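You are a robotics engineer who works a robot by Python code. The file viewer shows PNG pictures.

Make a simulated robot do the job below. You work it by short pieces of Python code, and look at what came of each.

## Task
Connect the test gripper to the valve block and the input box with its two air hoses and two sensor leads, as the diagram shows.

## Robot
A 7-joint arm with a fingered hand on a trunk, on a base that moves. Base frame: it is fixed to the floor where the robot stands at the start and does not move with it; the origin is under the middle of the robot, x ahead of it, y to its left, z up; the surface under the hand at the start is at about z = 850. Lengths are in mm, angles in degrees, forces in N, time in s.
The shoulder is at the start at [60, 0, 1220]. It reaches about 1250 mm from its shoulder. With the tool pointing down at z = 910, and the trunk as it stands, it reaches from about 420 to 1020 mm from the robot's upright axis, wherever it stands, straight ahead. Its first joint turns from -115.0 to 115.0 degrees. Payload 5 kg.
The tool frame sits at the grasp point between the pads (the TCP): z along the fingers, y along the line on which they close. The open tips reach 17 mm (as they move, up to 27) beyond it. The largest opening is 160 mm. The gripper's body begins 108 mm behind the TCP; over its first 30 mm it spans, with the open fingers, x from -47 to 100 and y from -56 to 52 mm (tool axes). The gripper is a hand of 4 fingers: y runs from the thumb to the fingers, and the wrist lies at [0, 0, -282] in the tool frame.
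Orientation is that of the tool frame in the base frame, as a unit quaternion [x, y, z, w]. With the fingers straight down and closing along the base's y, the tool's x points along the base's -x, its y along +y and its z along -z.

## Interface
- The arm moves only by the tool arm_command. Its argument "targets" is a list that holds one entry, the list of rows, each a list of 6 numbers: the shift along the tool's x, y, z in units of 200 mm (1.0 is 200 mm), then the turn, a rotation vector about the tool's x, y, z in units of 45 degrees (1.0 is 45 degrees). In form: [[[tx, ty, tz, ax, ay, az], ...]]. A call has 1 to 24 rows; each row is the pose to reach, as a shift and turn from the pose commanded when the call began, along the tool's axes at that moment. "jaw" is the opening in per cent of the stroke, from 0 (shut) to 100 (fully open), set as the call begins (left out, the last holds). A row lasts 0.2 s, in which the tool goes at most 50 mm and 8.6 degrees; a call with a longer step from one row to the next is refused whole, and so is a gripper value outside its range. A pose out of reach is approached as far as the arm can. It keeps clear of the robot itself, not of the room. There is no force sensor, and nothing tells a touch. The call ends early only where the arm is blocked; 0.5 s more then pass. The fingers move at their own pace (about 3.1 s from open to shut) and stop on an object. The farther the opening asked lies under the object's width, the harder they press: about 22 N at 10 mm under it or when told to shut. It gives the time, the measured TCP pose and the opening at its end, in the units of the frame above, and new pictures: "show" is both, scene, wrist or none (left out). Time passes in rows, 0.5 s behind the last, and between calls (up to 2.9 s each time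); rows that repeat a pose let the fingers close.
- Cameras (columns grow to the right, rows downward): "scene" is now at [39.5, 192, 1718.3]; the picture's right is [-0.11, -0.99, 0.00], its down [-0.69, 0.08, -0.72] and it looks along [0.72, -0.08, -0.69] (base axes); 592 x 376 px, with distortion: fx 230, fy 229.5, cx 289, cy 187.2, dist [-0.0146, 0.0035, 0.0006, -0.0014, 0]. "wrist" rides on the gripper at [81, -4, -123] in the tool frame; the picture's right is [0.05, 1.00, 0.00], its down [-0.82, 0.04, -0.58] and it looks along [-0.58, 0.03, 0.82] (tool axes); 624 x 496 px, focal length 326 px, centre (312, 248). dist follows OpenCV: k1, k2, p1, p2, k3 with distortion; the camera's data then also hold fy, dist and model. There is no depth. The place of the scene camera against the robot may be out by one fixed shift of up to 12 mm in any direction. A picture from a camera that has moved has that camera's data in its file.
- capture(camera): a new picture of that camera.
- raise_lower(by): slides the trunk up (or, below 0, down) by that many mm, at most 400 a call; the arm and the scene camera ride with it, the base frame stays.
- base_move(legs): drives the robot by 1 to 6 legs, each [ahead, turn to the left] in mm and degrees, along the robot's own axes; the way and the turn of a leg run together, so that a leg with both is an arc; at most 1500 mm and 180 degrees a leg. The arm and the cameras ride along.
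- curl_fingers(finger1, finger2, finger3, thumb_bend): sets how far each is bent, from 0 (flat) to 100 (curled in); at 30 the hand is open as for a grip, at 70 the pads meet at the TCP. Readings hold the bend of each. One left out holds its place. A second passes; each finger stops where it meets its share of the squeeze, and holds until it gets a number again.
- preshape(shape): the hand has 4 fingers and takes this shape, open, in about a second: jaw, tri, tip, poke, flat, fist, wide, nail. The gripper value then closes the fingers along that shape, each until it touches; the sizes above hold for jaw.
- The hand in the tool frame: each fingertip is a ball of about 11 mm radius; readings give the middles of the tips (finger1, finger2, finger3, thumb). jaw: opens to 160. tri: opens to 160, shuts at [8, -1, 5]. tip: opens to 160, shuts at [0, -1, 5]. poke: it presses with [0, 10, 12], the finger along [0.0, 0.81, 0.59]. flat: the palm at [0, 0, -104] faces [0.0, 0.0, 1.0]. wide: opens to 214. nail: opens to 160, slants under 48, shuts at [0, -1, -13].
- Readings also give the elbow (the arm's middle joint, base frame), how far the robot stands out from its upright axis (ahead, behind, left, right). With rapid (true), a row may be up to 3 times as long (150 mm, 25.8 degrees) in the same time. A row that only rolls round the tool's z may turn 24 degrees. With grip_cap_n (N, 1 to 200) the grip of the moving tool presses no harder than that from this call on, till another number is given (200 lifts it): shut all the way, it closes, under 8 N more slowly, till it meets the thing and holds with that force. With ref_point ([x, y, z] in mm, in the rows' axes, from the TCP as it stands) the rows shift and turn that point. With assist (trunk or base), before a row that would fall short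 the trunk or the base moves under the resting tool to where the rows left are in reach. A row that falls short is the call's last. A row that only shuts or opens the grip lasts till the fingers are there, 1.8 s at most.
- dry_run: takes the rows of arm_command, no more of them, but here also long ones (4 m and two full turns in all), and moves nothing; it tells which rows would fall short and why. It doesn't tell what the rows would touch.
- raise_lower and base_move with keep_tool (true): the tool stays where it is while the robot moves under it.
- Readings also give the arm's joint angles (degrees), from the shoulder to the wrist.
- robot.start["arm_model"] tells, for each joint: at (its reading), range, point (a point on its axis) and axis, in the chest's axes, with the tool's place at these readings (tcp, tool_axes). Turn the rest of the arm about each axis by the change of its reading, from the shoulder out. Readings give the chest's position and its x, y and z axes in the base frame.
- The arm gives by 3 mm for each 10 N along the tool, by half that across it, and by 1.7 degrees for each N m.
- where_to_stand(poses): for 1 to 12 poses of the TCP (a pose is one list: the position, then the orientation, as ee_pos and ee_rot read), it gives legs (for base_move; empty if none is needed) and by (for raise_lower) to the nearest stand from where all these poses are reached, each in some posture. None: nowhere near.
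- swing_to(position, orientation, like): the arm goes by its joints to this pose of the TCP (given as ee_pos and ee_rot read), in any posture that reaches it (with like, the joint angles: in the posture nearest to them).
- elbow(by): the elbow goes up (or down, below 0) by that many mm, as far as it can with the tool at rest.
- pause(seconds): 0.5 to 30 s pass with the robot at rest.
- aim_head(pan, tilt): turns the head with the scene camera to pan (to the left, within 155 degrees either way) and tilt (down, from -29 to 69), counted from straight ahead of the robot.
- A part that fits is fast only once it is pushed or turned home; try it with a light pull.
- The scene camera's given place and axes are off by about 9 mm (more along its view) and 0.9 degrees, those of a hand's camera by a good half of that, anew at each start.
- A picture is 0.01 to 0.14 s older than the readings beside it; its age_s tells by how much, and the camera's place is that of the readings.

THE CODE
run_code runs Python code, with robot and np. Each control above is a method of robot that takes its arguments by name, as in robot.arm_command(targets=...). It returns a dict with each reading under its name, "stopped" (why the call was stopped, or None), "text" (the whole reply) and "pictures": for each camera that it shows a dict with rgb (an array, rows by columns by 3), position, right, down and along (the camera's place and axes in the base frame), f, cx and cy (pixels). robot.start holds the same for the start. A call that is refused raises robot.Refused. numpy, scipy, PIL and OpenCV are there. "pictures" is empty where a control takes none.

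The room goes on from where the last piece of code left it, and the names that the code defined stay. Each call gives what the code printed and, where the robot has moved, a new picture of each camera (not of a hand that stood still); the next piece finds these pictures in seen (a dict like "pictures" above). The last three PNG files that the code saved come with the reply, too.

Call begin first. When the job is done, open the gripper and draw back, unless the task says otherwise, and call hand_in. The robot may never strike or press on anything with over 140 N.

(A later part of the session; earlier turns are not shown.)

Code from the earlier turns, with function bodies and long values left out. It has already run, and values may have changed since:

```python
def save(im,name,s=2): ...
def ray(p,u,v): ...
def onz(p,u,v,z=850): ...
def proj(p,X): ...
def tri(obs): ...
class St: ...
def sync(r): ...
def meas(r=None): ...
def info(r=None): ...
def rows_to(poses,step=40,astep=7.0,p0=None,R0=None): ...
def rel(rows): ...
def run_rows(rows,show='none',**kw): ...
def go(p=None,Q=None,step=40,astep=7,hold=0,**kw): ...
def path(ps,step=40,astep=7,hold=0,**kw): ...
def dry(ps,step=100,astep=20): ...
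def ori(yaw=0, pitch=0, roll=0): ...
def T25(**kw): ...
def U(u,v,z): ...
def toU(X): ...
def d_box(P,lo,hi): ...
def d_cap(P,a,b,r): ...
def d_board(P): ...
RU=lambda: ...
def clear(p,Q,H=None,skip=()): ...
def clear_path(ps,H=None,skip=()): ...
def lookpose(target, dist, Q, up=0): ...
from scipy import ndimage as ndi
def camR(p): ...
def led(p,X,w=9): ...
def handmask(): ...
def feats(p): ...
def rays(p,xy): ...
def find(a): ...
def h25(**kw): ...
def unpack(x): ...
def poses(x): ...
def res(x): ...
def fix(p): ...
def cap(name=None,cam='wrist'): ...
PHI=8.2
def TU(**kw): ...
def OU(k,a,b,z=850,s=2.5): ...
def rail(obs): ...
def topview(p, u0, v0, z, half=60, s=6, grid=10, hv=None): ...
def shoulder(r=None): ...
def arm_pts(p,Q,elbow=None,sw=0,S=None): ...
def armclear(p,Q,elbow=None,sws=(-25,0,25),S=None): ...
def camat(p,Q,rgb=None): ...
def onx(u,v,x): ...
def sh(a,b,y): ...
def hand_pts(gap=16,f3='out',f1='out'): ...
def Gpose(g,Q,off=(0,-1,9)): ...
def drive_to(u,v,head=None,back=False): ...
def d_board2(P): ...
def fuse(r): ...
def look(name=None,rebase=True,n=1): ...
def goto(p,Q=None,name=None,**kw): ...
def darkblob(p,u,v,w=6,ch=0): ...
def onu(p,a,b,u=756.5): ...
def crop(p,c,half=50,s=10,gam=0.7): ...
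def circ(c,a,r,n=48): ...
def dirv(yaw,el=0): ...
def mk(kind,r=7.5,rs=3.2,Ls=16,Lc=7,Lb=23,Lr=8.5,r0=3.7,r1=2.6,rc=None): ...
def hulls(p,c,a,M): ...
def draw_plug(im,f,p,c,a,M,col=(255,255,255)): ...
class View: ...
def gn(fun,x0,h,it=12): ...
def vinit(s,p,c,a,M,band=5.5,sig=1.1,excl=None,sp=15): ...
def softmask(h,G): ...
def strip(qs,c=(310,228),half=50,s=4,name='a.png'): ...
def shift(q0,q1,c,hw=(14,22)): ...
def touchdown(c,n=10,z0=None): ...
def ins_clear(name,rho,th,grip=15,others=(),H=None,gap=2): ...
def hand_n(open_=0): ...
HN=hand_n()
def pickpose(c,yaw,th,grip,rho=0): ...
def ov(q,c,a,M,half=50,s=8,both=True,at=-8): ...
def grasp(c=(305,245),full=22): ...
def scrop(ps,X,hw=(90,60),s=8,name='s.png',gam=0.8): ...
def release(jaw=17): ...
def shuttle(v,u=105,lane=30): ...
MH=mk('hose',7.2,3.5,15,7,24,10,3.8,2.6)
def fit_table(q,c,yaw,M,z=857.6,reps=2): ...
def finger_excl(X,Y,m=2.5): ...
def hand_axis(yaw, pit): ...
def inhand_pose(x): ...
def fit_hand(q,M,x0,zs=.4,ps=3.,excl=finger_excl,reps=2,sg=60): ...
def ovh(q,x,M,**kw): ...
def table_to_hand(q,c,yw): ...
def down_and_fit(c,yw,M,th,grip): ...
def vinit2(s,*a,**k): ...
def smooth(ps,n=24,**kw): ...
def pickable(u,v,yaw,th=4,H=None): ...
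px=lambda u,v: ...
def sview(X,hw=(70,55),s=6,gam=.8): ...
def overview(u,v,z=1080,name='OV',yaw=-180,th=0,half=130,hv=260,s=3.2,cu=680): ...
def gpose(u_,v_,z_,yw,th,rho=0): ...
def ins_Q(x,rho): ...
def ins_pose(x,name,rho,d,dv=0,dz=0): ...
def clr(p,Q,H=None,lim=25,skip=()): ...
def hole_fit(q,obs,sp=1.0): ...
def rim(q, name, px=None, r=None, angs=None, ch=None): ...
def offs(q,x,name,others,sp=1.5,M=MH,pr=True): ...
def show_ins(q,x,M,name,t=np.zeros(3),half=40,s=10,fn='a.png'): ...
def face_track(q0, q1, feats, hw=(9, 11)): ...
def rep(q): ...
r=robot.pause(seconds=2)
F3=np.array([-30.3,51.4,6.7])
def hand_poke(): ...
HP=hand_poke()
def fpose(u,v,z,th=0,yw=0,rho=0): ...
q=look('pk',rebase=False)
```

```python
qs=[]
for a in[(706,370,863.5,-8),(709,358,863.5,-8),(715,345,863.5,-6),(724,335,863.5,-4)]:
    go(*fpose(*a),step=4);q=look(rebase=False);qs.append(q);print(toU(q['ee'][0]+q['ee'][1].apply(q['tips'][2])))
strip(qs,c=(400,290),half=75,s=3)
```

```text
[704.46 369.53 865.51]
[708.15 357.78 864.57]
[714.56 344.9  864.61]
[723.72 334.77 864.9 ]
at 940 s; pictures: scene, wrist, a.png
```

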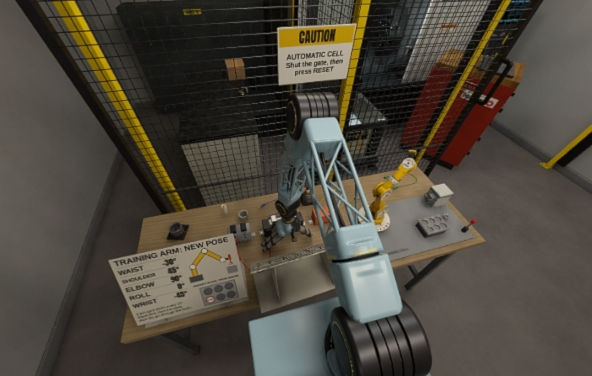

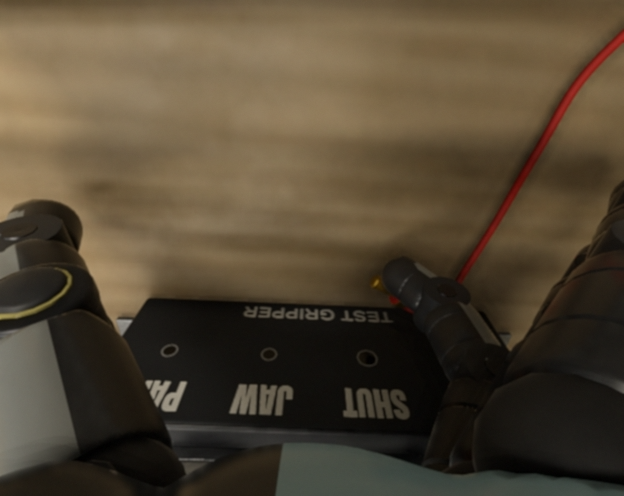

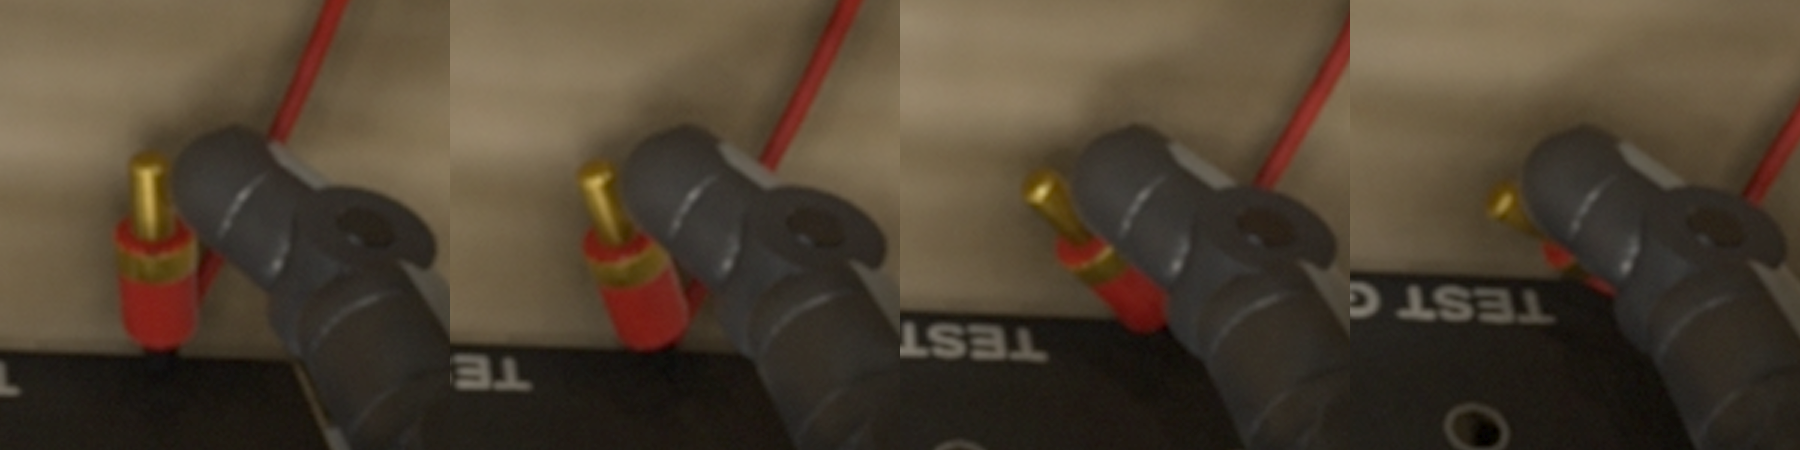

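```python
go(*fpose(733,332,863.5,-2),step=4)
go(*fpose(725,340,875,-2),step=6)
go(*fpose(715,410,895,-8),step=20);q=look('pk')
save(topview(q,710,360,852,50,8,grid=10,hv=70),'ov.png',1)
```

```text
at 944 s; pictures: scene, wrist, ov.png
```

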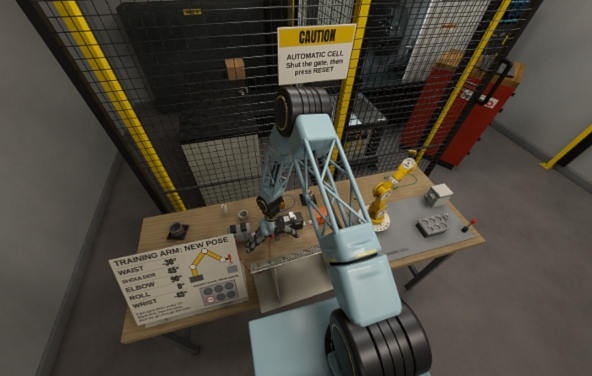

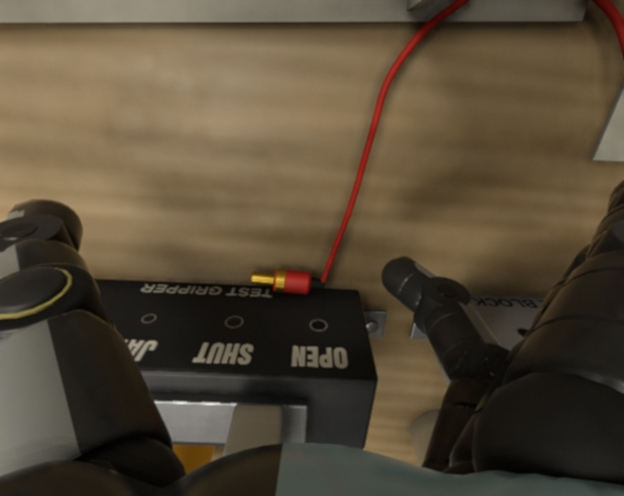

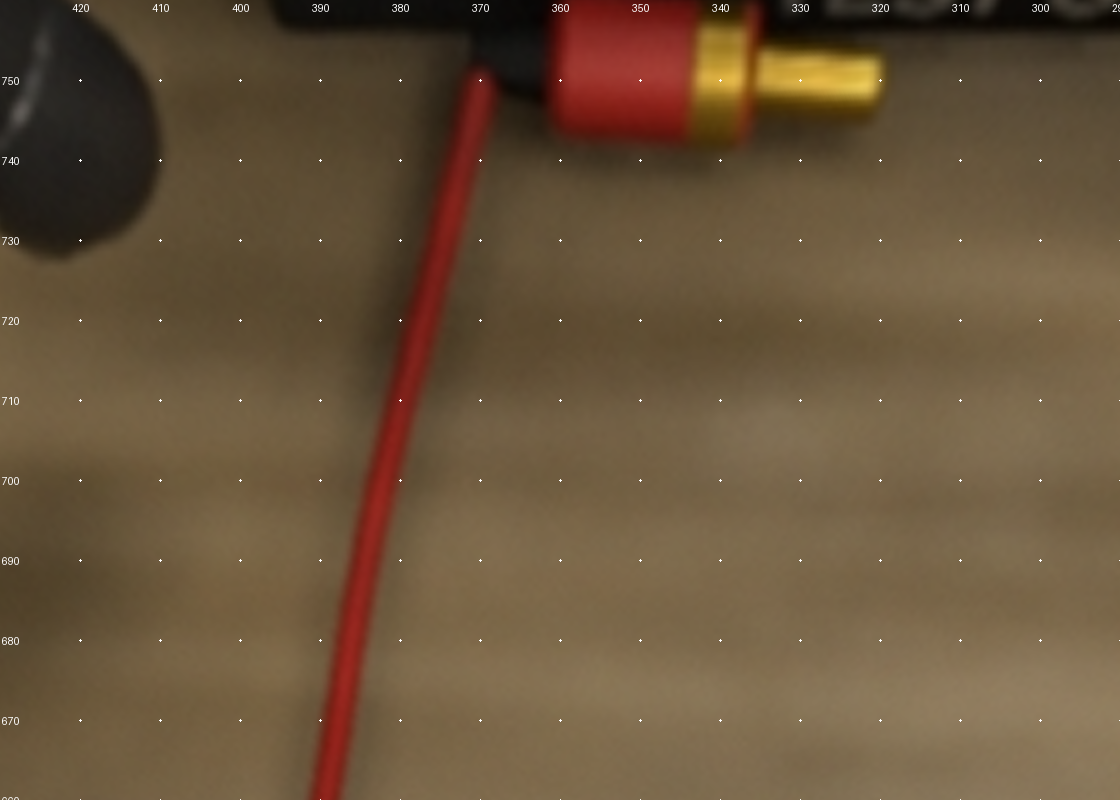

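```python
go(*fpose(727,375,880,-3),step=10);q=look();print(toU(q['ee'][0]+q['ee'][1].apply(q['tips'][2])))
F3=np.array([-30.3,50.5,6.0])
go(*fpose(727,375,862,-3),step=3);q=look(rebase=False);print(toU(q['ee'][0]+q['ee'][1].apply(q['tips'][2])),q['tips'][2]);qs=[q]
for a in[(715,374,862,-3),(700,368,862,-6)]:
    go(*fpose(*a),step=4);q=look(rebase=False);qs.append(q);print(toU(q['ee'][0]+q['ee'][1].apply(q['tips'][2])),q['tips'][2])
strip(qs,c=(390,290),half=75,s=4)
```

```text
[723.76 374.73 880.65]
[726.96 375.85 864.69] [-30.4  50.    5.8]
[719.84 374.91 864.63] [-30.4  51.3   6.1]
[702.48 371.46 865.01] [-29.9  52.6   5.6]
at 952 s; pictures: scene, wrist, a.png
```

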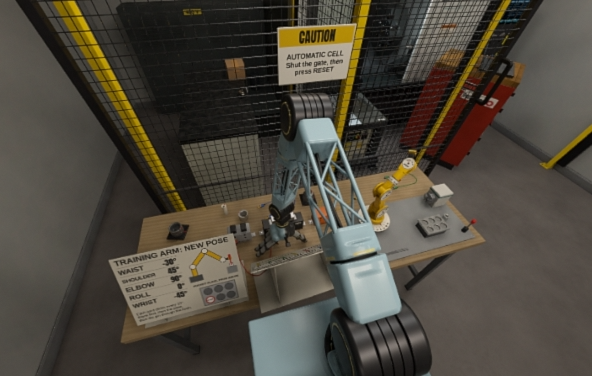

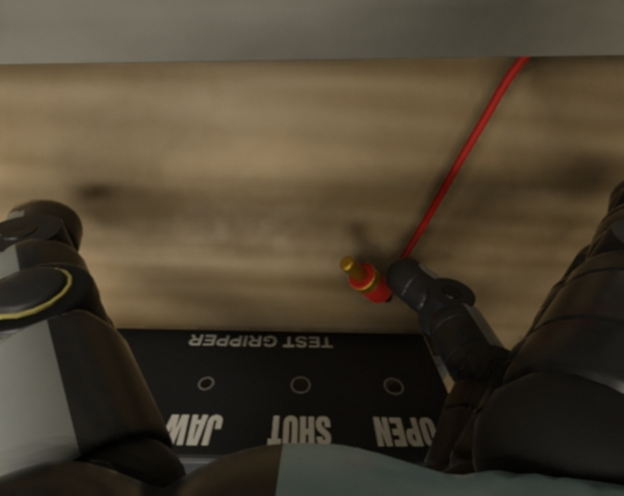

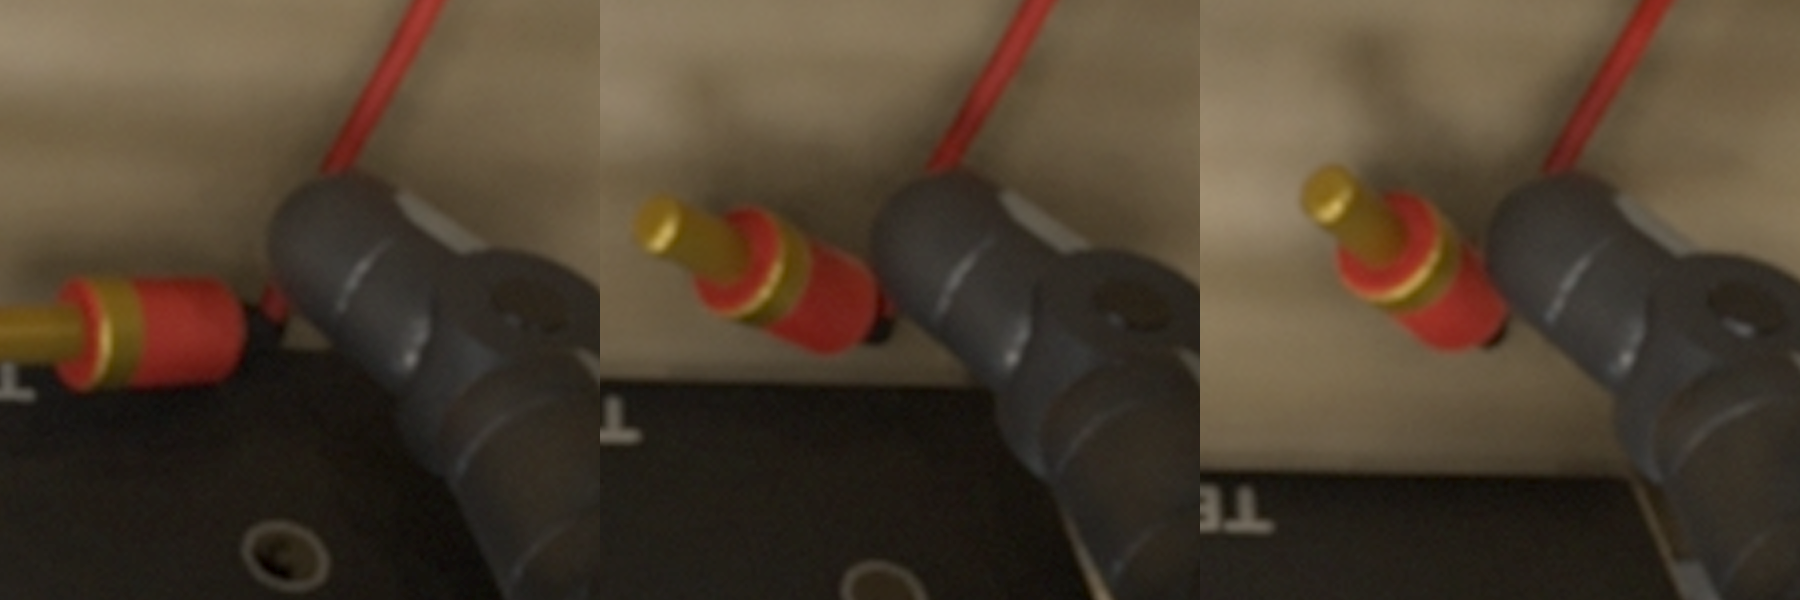

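```python
qs=[]
for a in[(692,345,863,-9),(684,310,863,-13),(678,275,863,-16),(672,245,863,-18)]:
    print(clr(*fpose(*a),HP,lim=30))
    go(*fpose(*a),step=6);q=look(rebase=False);qs.append(q);print(toU(q['ee'][0]+q['ee'][1].apply(q['tips'][2])),q['tips'][2])
strip(qs,c=(400,270),half=75,s=3)
```

```text
{'board': 26.9, 'table': 1.3}
[693.56 351.09 864.62] [-29.7  54.5   6.3]
{'board': 20.9, 'table': 1.3}
[684.6  318.27 865.16] [-30.2  56.8   5.4]
{'board': 15.8, 'table': 1.3}
[679.61 283.29 865.3 ] [-30.2  56.8   5.4]
{'board': 10.1, 'table': 1.3}
[672.92 252.63 864.03] [-30.2  56.8   5.4]
at 961 s; pictures: scene, wrist, a.png
```

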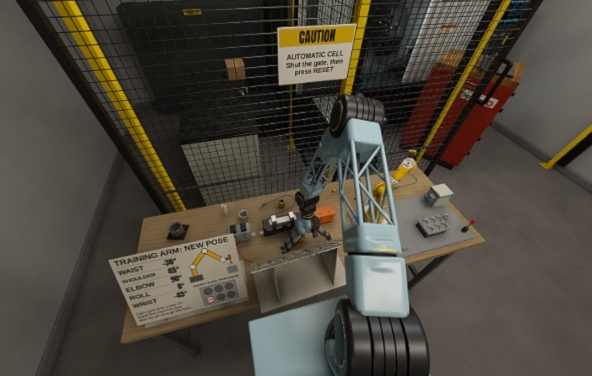

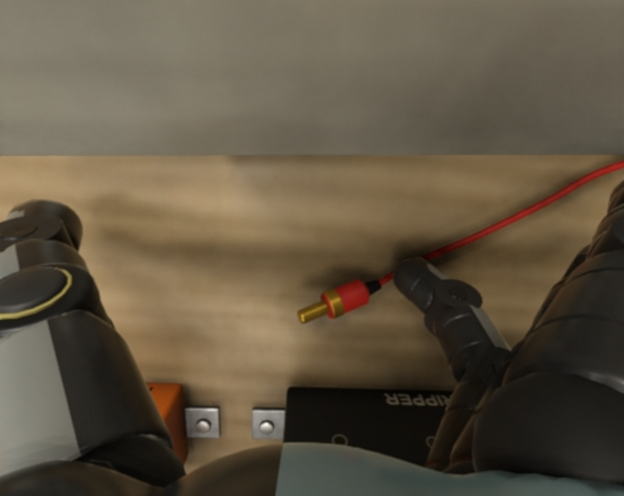

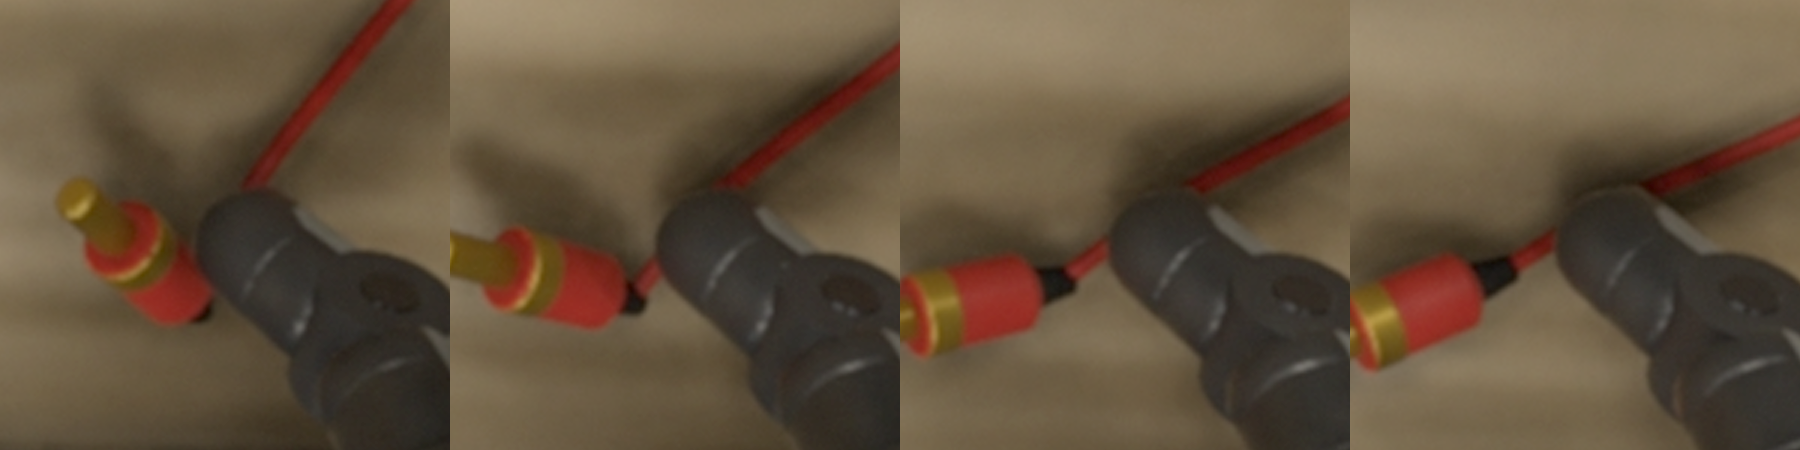

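```python
go(*fpose(672,249,872,-18),step=3);go(*fpose(700,290,920,-12),step=15);robot.pause(seconds=2);q=look('pk');print(q['tips'])
save(topview(q,680,290,854,80,5,grid=20,hv=150),'ov.png',1)
```

```text
[[  29.8  125.9  -15.6]
 [  -0.4  127.1  -17.3]
 [ -30.5   51.2    5.8]
 [  -0.5 -113.1   -9.1]]
at 966 s; pictures: scene, wrist, ov.png
```

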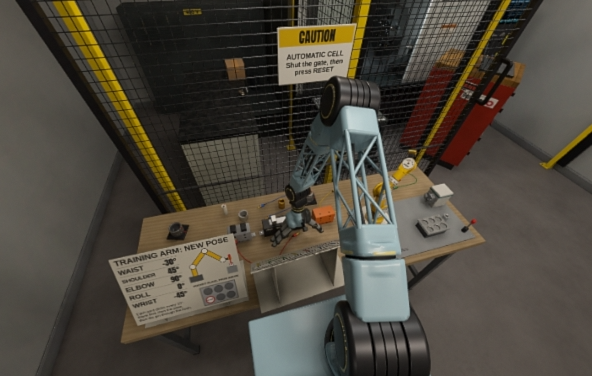

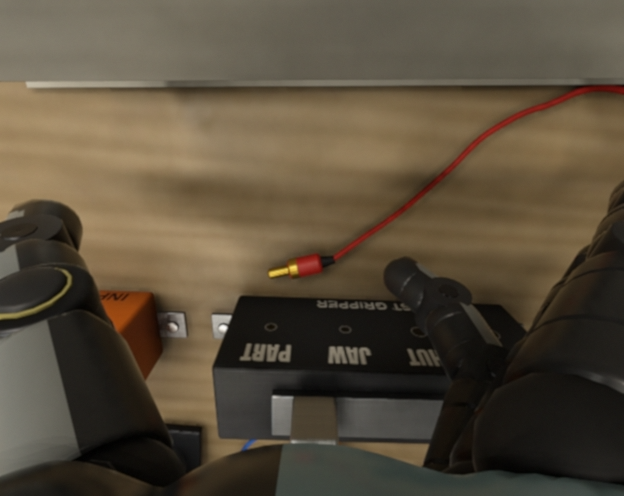

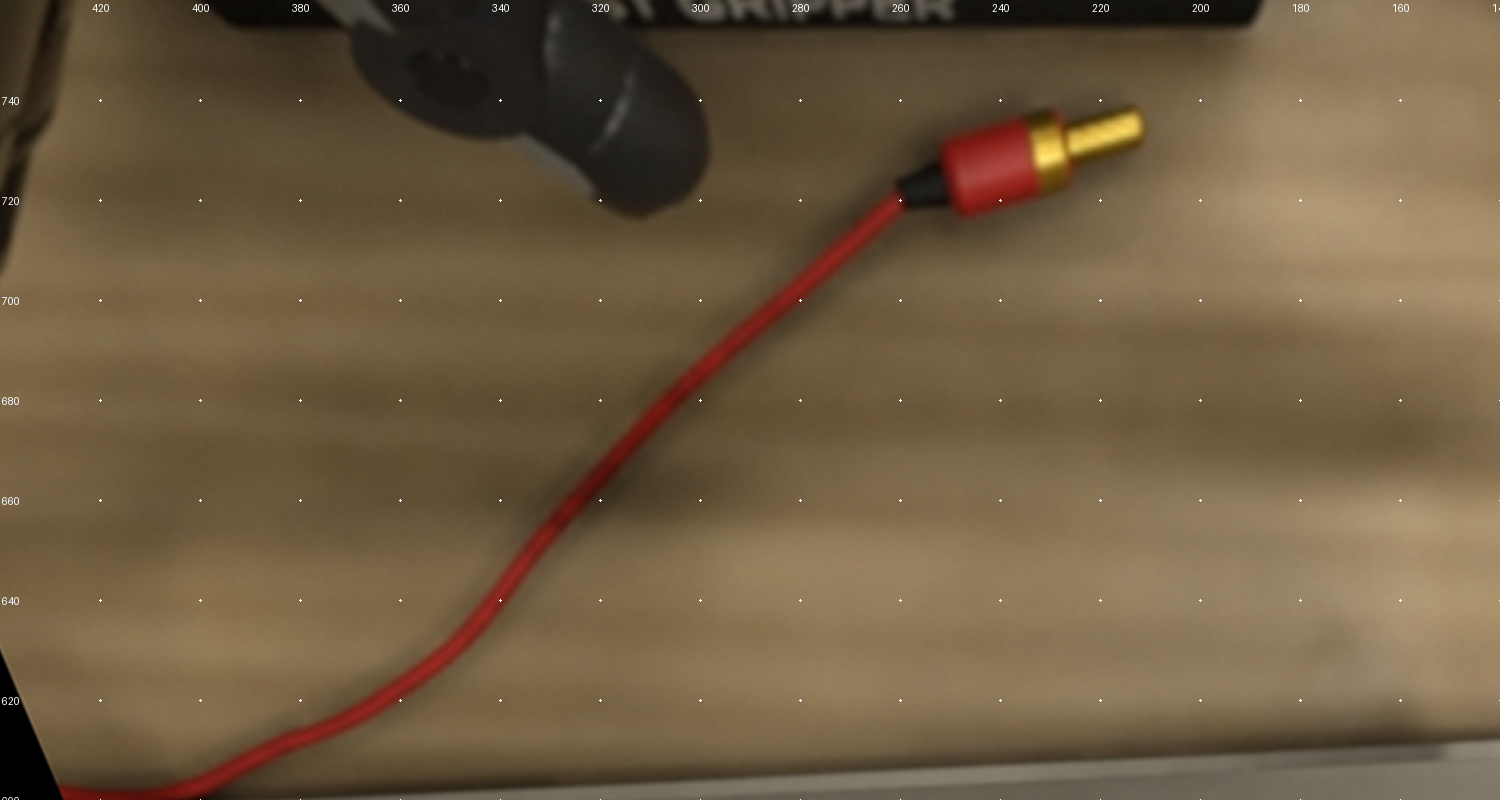

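```python
go(U(705,256,920),ori(PHI,2))
robot.preshape(shape='nail');r=go(jaw=29,hold=12);print(r['width'],r['fingertips'])
H46=hand_n(38)
for a in[(708,256,859.5,0,2),(690,232,859.5,0,0),(690,225,859.5,20,0),(690,225,859.5,30,0),(690,225,859.5,-12,0),(684,225,859.5,0,0)]: print(a,clr(*gpose(*a),H46,lim=20))
go(*gpose(708,256,880,0,2),step=15);q=look('fk')
save(topview(q,710,250,855,50,8,grid=10,hv=80),'ov.png',1)
```

```text
47.2 [[29.6, 125.4, -15.4], [0.3, 32.4, -11.8], [-30.2, 117.3, -7.9], [-0.1, -36.3, -14.5]]
(708, 256, 859.5, 0, 2) {'grip': 7.8, 'table': 1.8}
(690, 232, 859.5, 0, 0) {'board': 12.6, 'table': 1.8}
(690, 225, 859.5, 20, 0) {'board': 13.3, 'table': 1.8}
(690, 225, 859.5, 30, 0) {'board': 8.0, 'table': 1.8}
(690, 225, 859.5, -12, 0) {'board': 11.7, 'grip': -0.2, 'table': 1.8}
(684, 225, 859.5, 0, 0) {'board': 7.1, 'table': 1.8}
at 975 s; pictures: scene, wrist, ov.png
```

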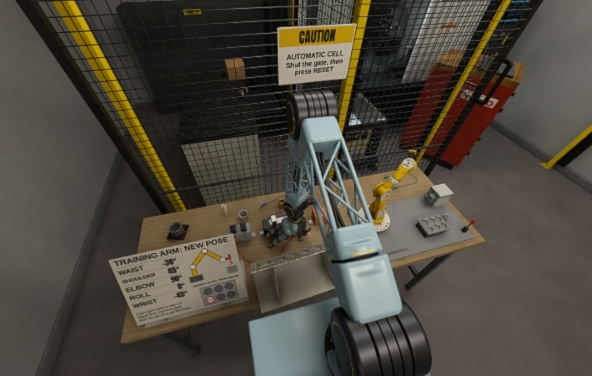

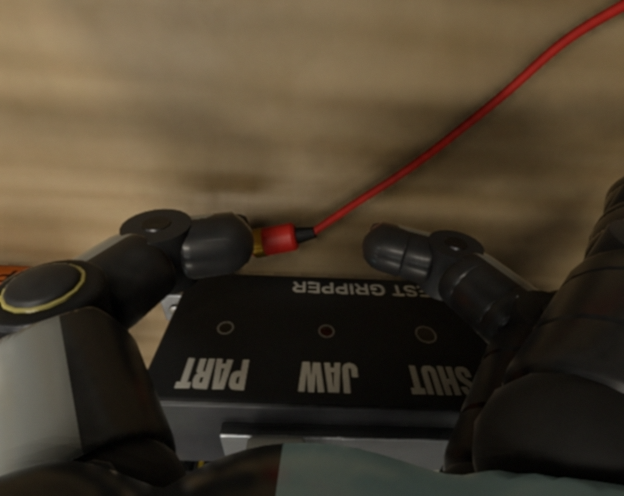

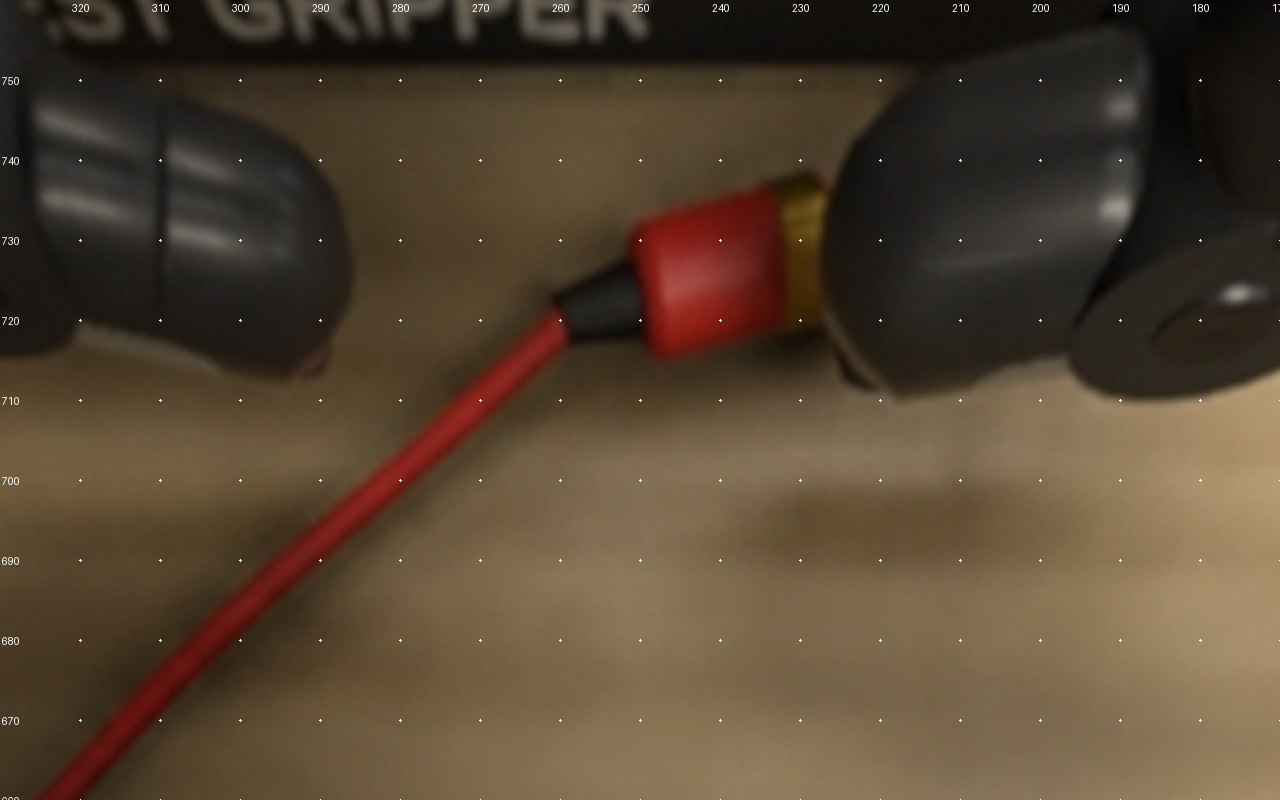

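```python
r=robot.pause(seconds=2);print(r['fingertips'])
go(*gpose(707,254,859.5,0,2),step=4);q=look(rebase=False);qs=[q];print(toU(q['ee'][0]),q['tips'][2])
for a in[(702,240,859.5,3,2),(697,226,859.5,8,1),(693,215,859.5,14,1)]:
    go(*gpose(*a),step=3);q=look(rebase=False);qs.append(q);print(toU(q['ee'][0]),q['tips'][2])
strip(qs,c=(305,245),half=110,s=2)
```

```text
[[29.6, 125.4, -15.4], [0.3, 32.4, -11.8], [-29.7, 125.1, -14.7], [-0.1, -36.3, -14.5]]
[707.25 254.93 851.54] [-29.7 125.1 -14.7]
[703.1  241.23 851.28] [-29.7 125.1 -14.7]
[697.39 227.63 850.94] [-29.7 125.1 -14.7]
[692.27 215.95 849.79] [-29.7 125.1 -14.7]
at 985 s; pictures: scene, wrist, a.png
```

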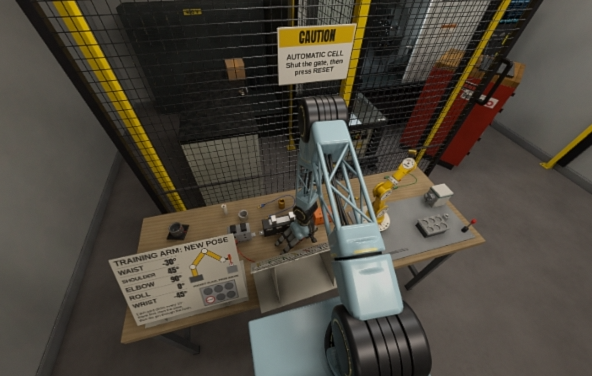

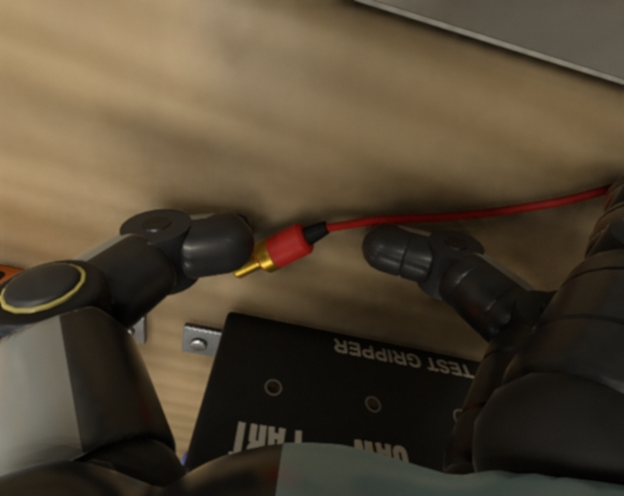

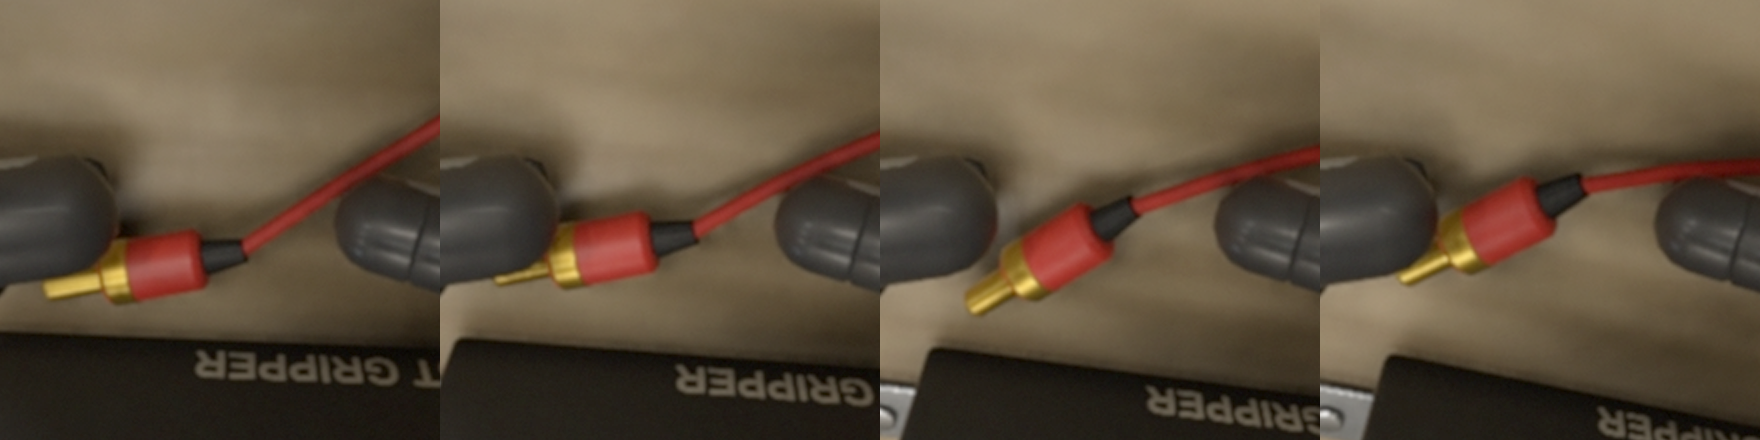

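```python
def plug_px(q,col='red',roi=(200,170,420,330)):
    # rough pose of a plug on the table from the coloured body and the brass parts
    a=q['rgb'].astype(float);x0,y0,x1,y1=roi;r_,g_,b_=a[...,0],a[...,1],a[...,2]
    m={'red':(r_>2.2*g_)&(r_>55),'blue':(b_>1.5*r_)&(b_>45),'green':(g_>1.4*r_)&(g_>35),'yellow':(b_<.3*g_)&(g_>.68*r_)&(r_>70)}[col]
    mm=np.zeros_like(m);mm[y0:y1,x0:x1]=m[y0:y1,x0:x1];mm=ndi.binary_opening(mm,iterations=6)
    yy,xx=np.nonzero(mm);return np.array([xx.mean(),yy.mean()])
px=plug_px(q);cb=onz(q,*px,857.6);print(px,toU(cb))
c,yw=fit_table(q,cb+dirv(-41)*15,-41,MH);print(toU(c),yw,table_to_hand(q,c,yw))
qs=[q]
for j in(24,20):
    go(jaw=j,hold=4,grip_cap_n=8);q=look(rebase=False);qs.append(q);print(q['tips'].ravel())
strip(qs,c=(305,245),half=80,s=3)
```

```text
[287.28 245.56] [697.61 207.26 857.6 ]
[708.63 198.36 857.6 ] -41.31090873191967 [ 20.72  -3.99  -7.81 -55.03   1.2 ]
[ 29.6 125.4 -15.4   0.3  30.2 -11.9 -29.7 125.1 -14.7   0.2 -32.5 -13.2]
[ 30.  123.6 -13.5  -0.1  25.9 -11.4 -29.7 125.1 -14.7  -0.3 -27.8 -14.1]
at 990 s; pictures: scene, wrist, a.png
```

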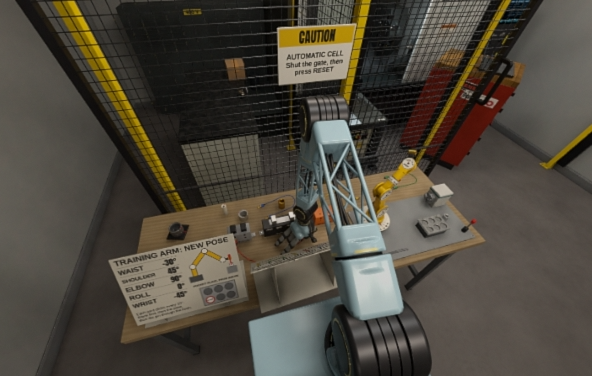

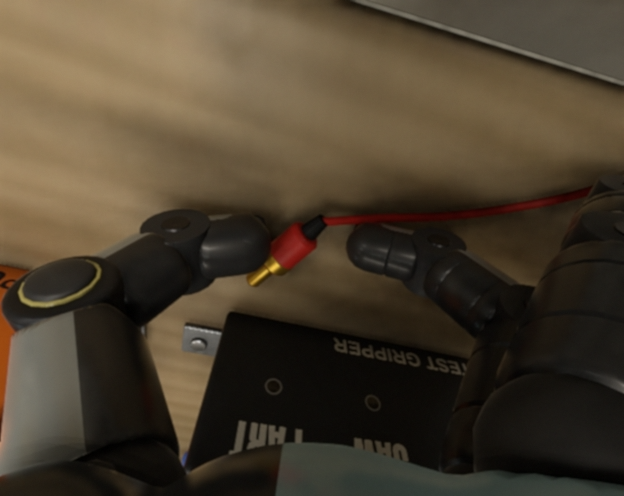

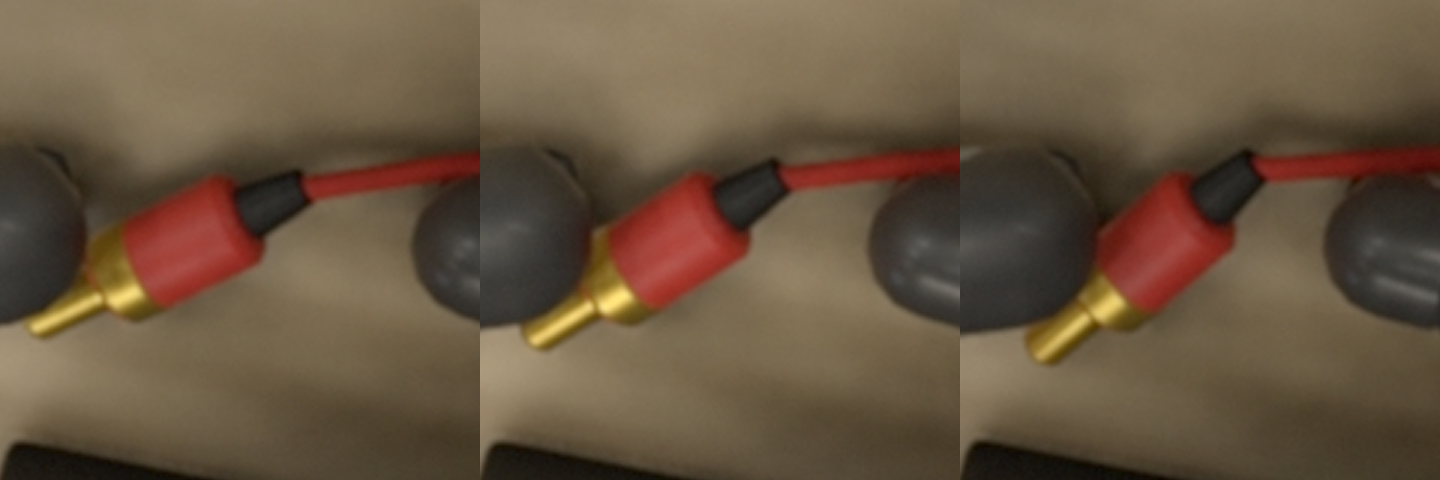

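```python
def tfit(q,yw,col='red',M=MH,pr=True):
    px=plug_px(q,col);cb=onz(q,*px,857.6 )
    best=None
    c,yw=fit_table(q,cb+dirv(yw)*14,yw,M)
    if pr: print('plug',toU(c),round(yw,1),'in hand',table_to_hand(q,c,yw))
    return c,yw
c,yw=tfit(q,-23)
qs=[]
go(*gpose(692,216,859.5,8,2),step=2,astep=2);q=look(rebase=False);qs.append(q);c,yw=tfit(q,yw)
go(jaw=16,hold=4);q=look(rebase=False);qs.append(q);c,yw=tfit(q,yw+8)
go(*gpose(692,219,859.5,8,2),step=1.5);q=look(rebase=False);qs.append(q);c,yw=tfit(q,yw+8)
strip(qs,c=(305,245),half=80,s=3)
```

```text
plug [710.84 203.36 857.6 ] -27.0 in hand [ 20.31  -3.6   -6.61 -40.84   0.9 ]
plug [711.37 204.55 857.6 ] -31.4 in hand [ 22.55  -1.21  -6.61 -39.77   1.86]
plug [711.96 206.18 857.6 ] -25.0 in hand [ 21.76  -2.22  -6.61 -33.33   1.87]
plug [711.71 206.65 857.6 ] -29.8 in hand [ 23.21  -0.93  -6.85 -38.05   1.71]
at 996 s; pictures: scene, wrist, a.png
```

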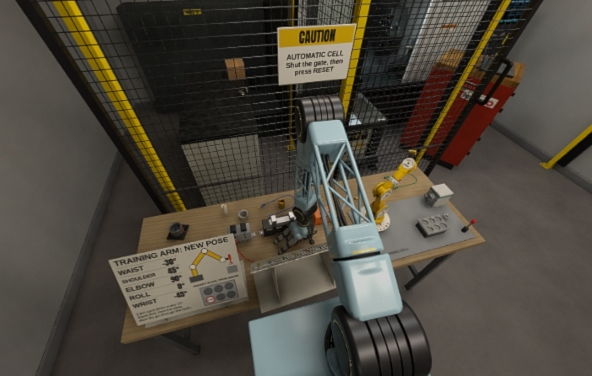

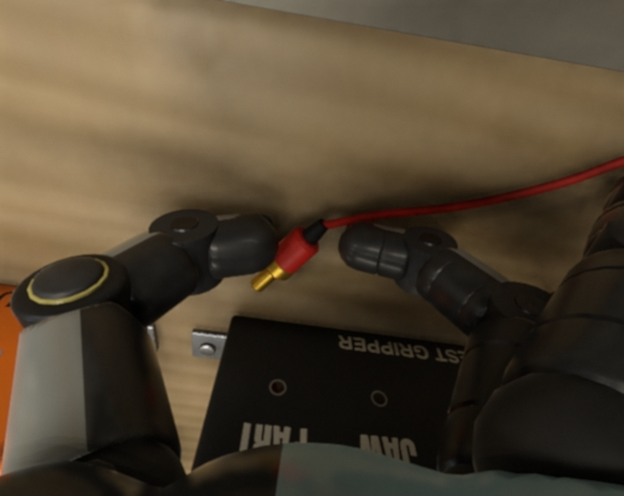

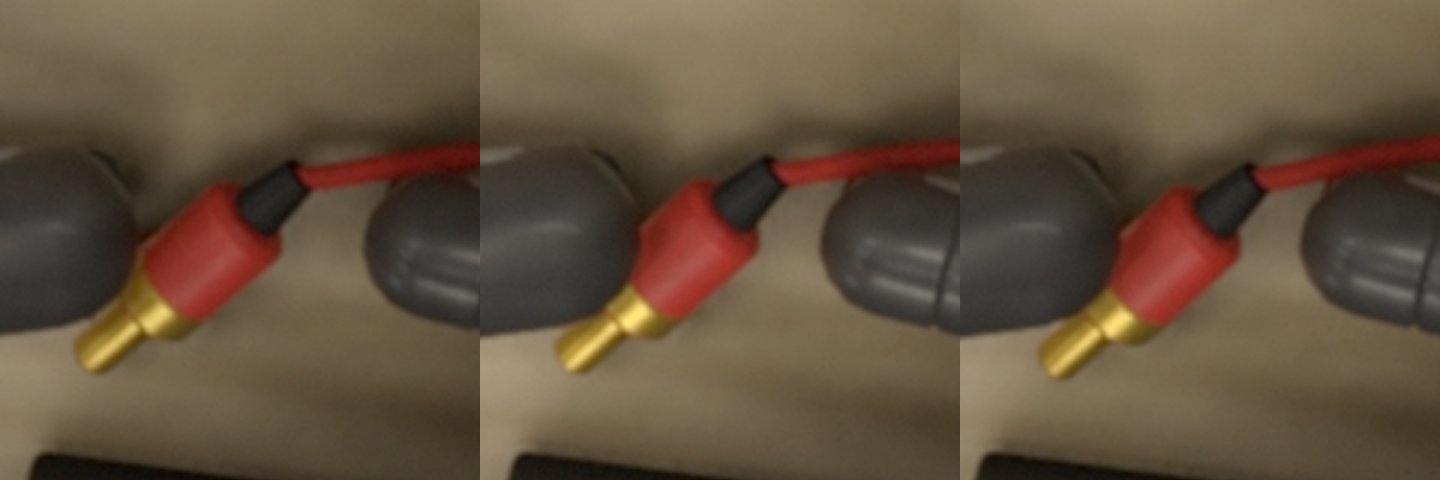

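```python
qs=[]
for a in[(695,214,859.5,8,2),(699,211,859.5,6,2),(702,209,859.5,4,2)]:
    go(*gpose(*a),step=2,astep=2);q=look(rebase=False);qs.append(q);c,yw=tfit(q,yw)
strip(qs,c=(305,245),half=80,s=3)
```

```text
plug [712.08 206.82 857.6 ] -30.7 in hand [ 20.69   2.46  -6.78 -38.96   1.76]
plug [714.7 206.6 857.6] -35.7 in hand [ 18.37   4.56  -6.76 -41.88   2.27]
plug [713.4  202.98 857.6 ] -41.4 in hand [ 16.33   3.07  -7.45 -45.61   2.32]
at 1000 s; pictures: scene, wrist, a.png
```

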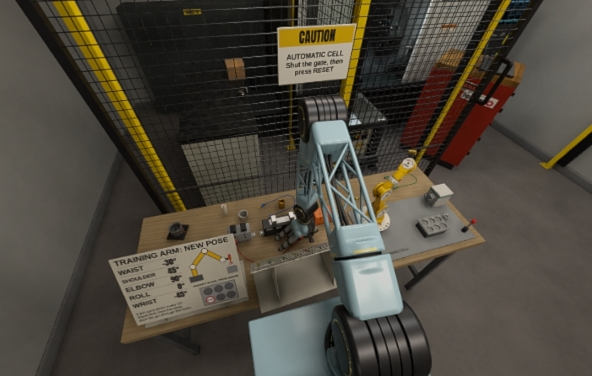

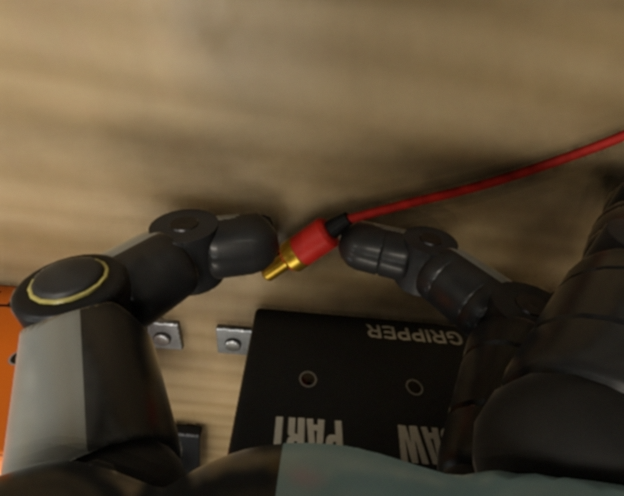

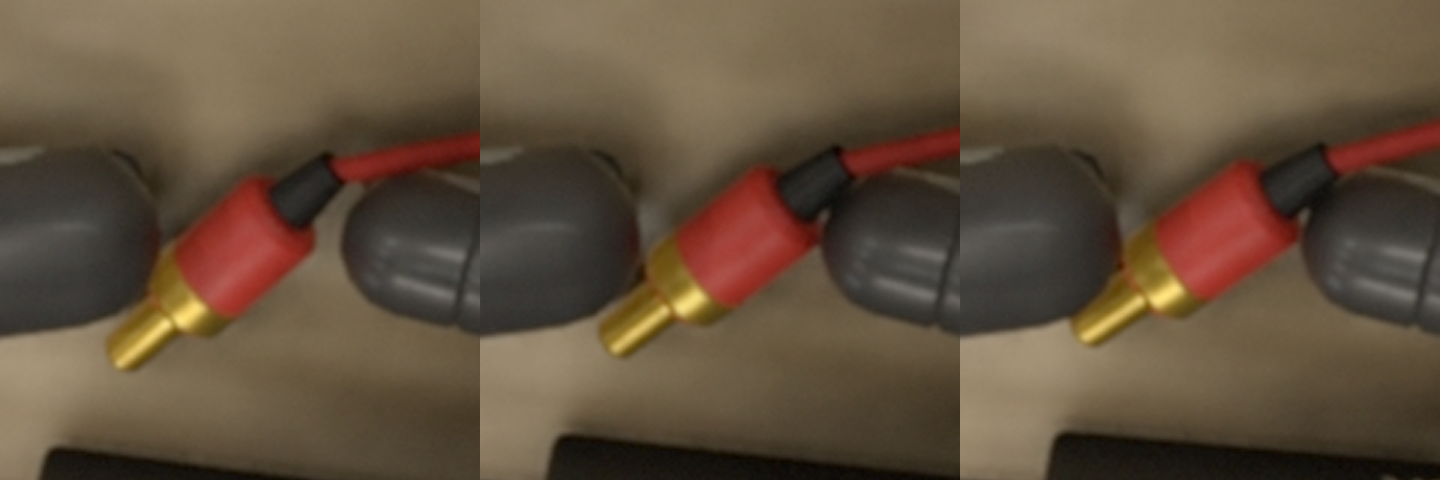

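```python
qs=[]
go(*gpose(703,213,858.5,4,2),step=1.5,astep=2);q=look(rebase=False);qs.append(q);c,yw=tfit(q,yw+5)
r=go(jaw=13,hold=6,grip_cap_n=4);q=look(rebase=False);qs.append(q);c,yw=tfit(q,yw+5);print(r['width'],q['tips'].ravel())
r=go(jaw=10,hold=6,grip_cap_n=4);q=look(rebase=False);qs.append(q);c,yw=tfit(q,yw+5);print(r['width'],q['tips'].ravel())
strip(qs,c=(305,245),half=80,s=3)
```

```text
plug [716.1  205.47 857.6 ] -42.1 in hand [ 17.35   2.84  -8.13 -46.31   2.25]
plug [718.46 204.79 857.6 ] -36.4 in hand [ 20.33   2.99  -8.43 -40.61   2.23]
18.8 [ 30.  123.2 -12.3   0.1  21.6 -12.2 -30.4 123.8 -15.1   0.7 -22.7 -13.8]
plug [722.02 206.19 857.6 ] -26.5 in hand [ 22.12   2.16  -8.26 -30.65   2.18]
15.3 [ 30.2 124.9 -14.7   0.1  18.  -12.1 -29.5 118.8  -9.2   0.4 -20.4 -14.7]
at 1008 s; pictures: scene, wrist, a.png
```

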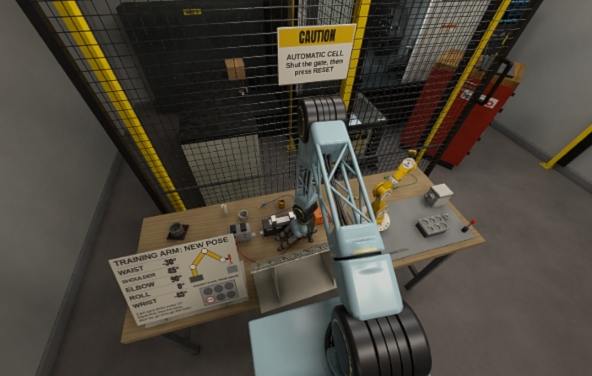

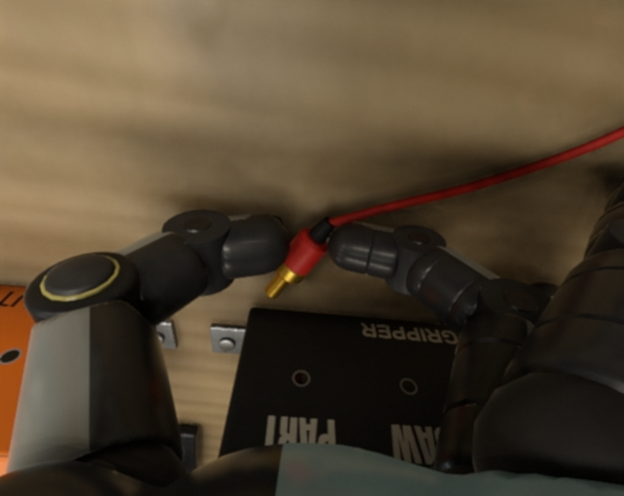

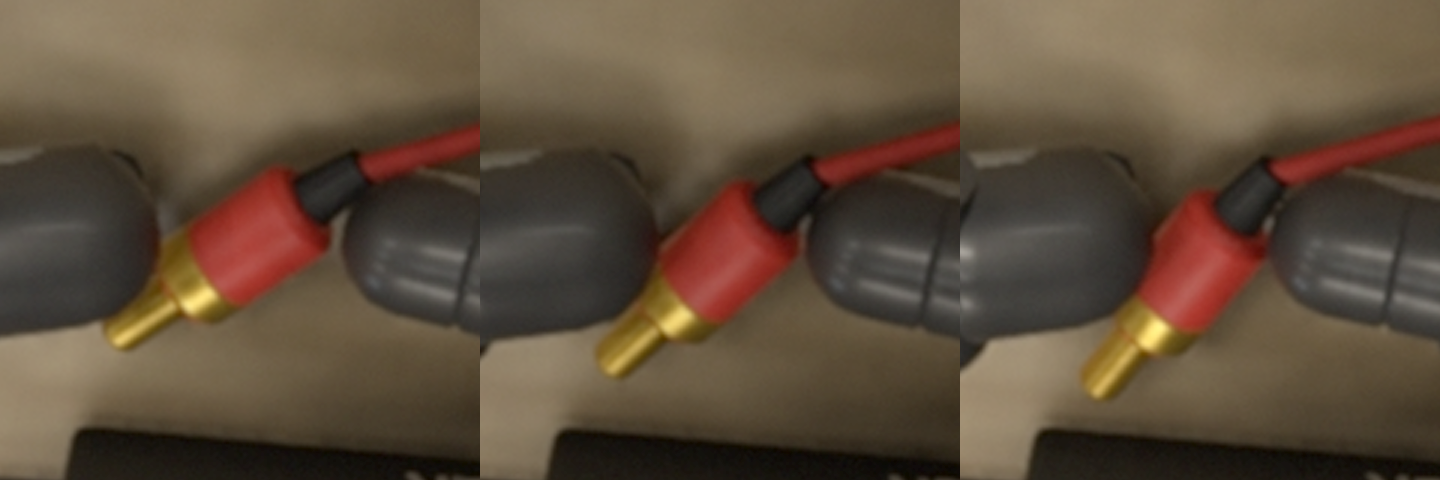

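```python
H12=hand_n(8)
for yw_ in(10,15,20,25,30,35):
    print(yw_,[(u_,v_,min(clr(*gpose(u_,v_,858.5,yw_,2),H12,lim=99,skip=('table',)).items(),key=lambda k:k[1])) for u_,v_ in[(705,210),(715,210),(722,205),(722,215),(728,205),(728,215)]])
```

```text
10 [(705, 210, ('board', 18.4)), (715, 210, ('grip', 12.6)), (722, 205, ('grip', 5.7)), (722, 215, ('grip', 5.7)), (728, 205, ('grip', -0.3)), (728, 215, ('grip', -0.3))]
15 [(705, 210, ('board', 18.7)), (715, 210, ('grip', 18.0)), (722, 205, ('box', 11.1)), (722, 215, ('grip', 10.8)), (728, 205, ('grip', 5.5)), (728, 215, ('grip', 5.5))]
20 [(705, 210, ('board', 19.7)), (715, 210, ('box', 17.0)), (722, 205, ('box', 8.9)), (722, 215, ('grip', 10.5)), (728, 205, ('box', 6.3)), (728, 215, ('grip', 4.9))]
25 [(705, 210, ('board', 21.3)), (715, 210, ('grip', 15.6)), (722, 205, ('box', 8.5)), (722, 215, ('grip', 7.3)), (728, 205, ('grip', 5.9)), (728, 215, ('grip', 1.7))]
30 [(705, 210, ('board', 20.3)), (715, 210, ('grip', 12.5)), (722, 205, ('grip', 8.9)), (722, 215, ('grip', 4.2)), (728, 205, ('grip', 3.4)), (728, 215, ('grip', -1.5))]
35 [(705, 210, ('board', 16.3)), (715, 210, ('grip', 8.9)), (722, 205, ('grip', 6.0)), (722, 215, ('grip', 0.4)), (728, 205, ('grip', 1.0)), (728, 215, ('grip', -4.6))]
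at 1008 s; pictures: none, as the robot has not moved
```

```python
qs=[]
for a in[(704,211,858.5,14,2),(706,209,858.5,25,2),(714,209,858.5,25,2),(719,209,858.5,25,2)]:
    go(*gpose(*a),step=2,astep=2.5);q=look(rebase=False);qs.append(q);c,yw=tfit(q,a[3]-30);print('   tip',toU(c+dirv(yw)*15.5),q['tips'][[1,3]].ravel())
strip(qs,c=(305,255),half=75,s=3)
```

```text
plug [724.   206.72 857.6 ] -16.2 in hand [ 20.97   1.47  -7.17 -30.39   2.22]
   tip [738.88 202.39 857.6 ] [ -0.1  19.  -12.    0.4 -20.4 -14.7]
plug [725.45 210.33 857.6 ] -4.9 in hand [ 20.73   1.36  -8.03 -29.95   2.1 ]
   tip [740.89 209.   857.6 ] [ -0.1  19.  -12.    0.4 -20.4 -14.7]
plug [732.8  210.92 857.6 ] -1.8 in hand [ 19.91   0.99  -6.64 -26.81   2.13]
   tip [748.3  210.44 857.6 ] [ -0.1  19.  -12.    0.4 -20.4 -14.7]
plug [737.62 210.75 857.6 ] -2.1 in hand [ 19.55   0.72  -7.29 -27.12   2.18]
   tip [753.11 210.18 857.6 ] [ -0.1  19.  -12.    0.4 -20.4 -14.7]
at 1015 s; pictures: scene, wrist, a.png
```

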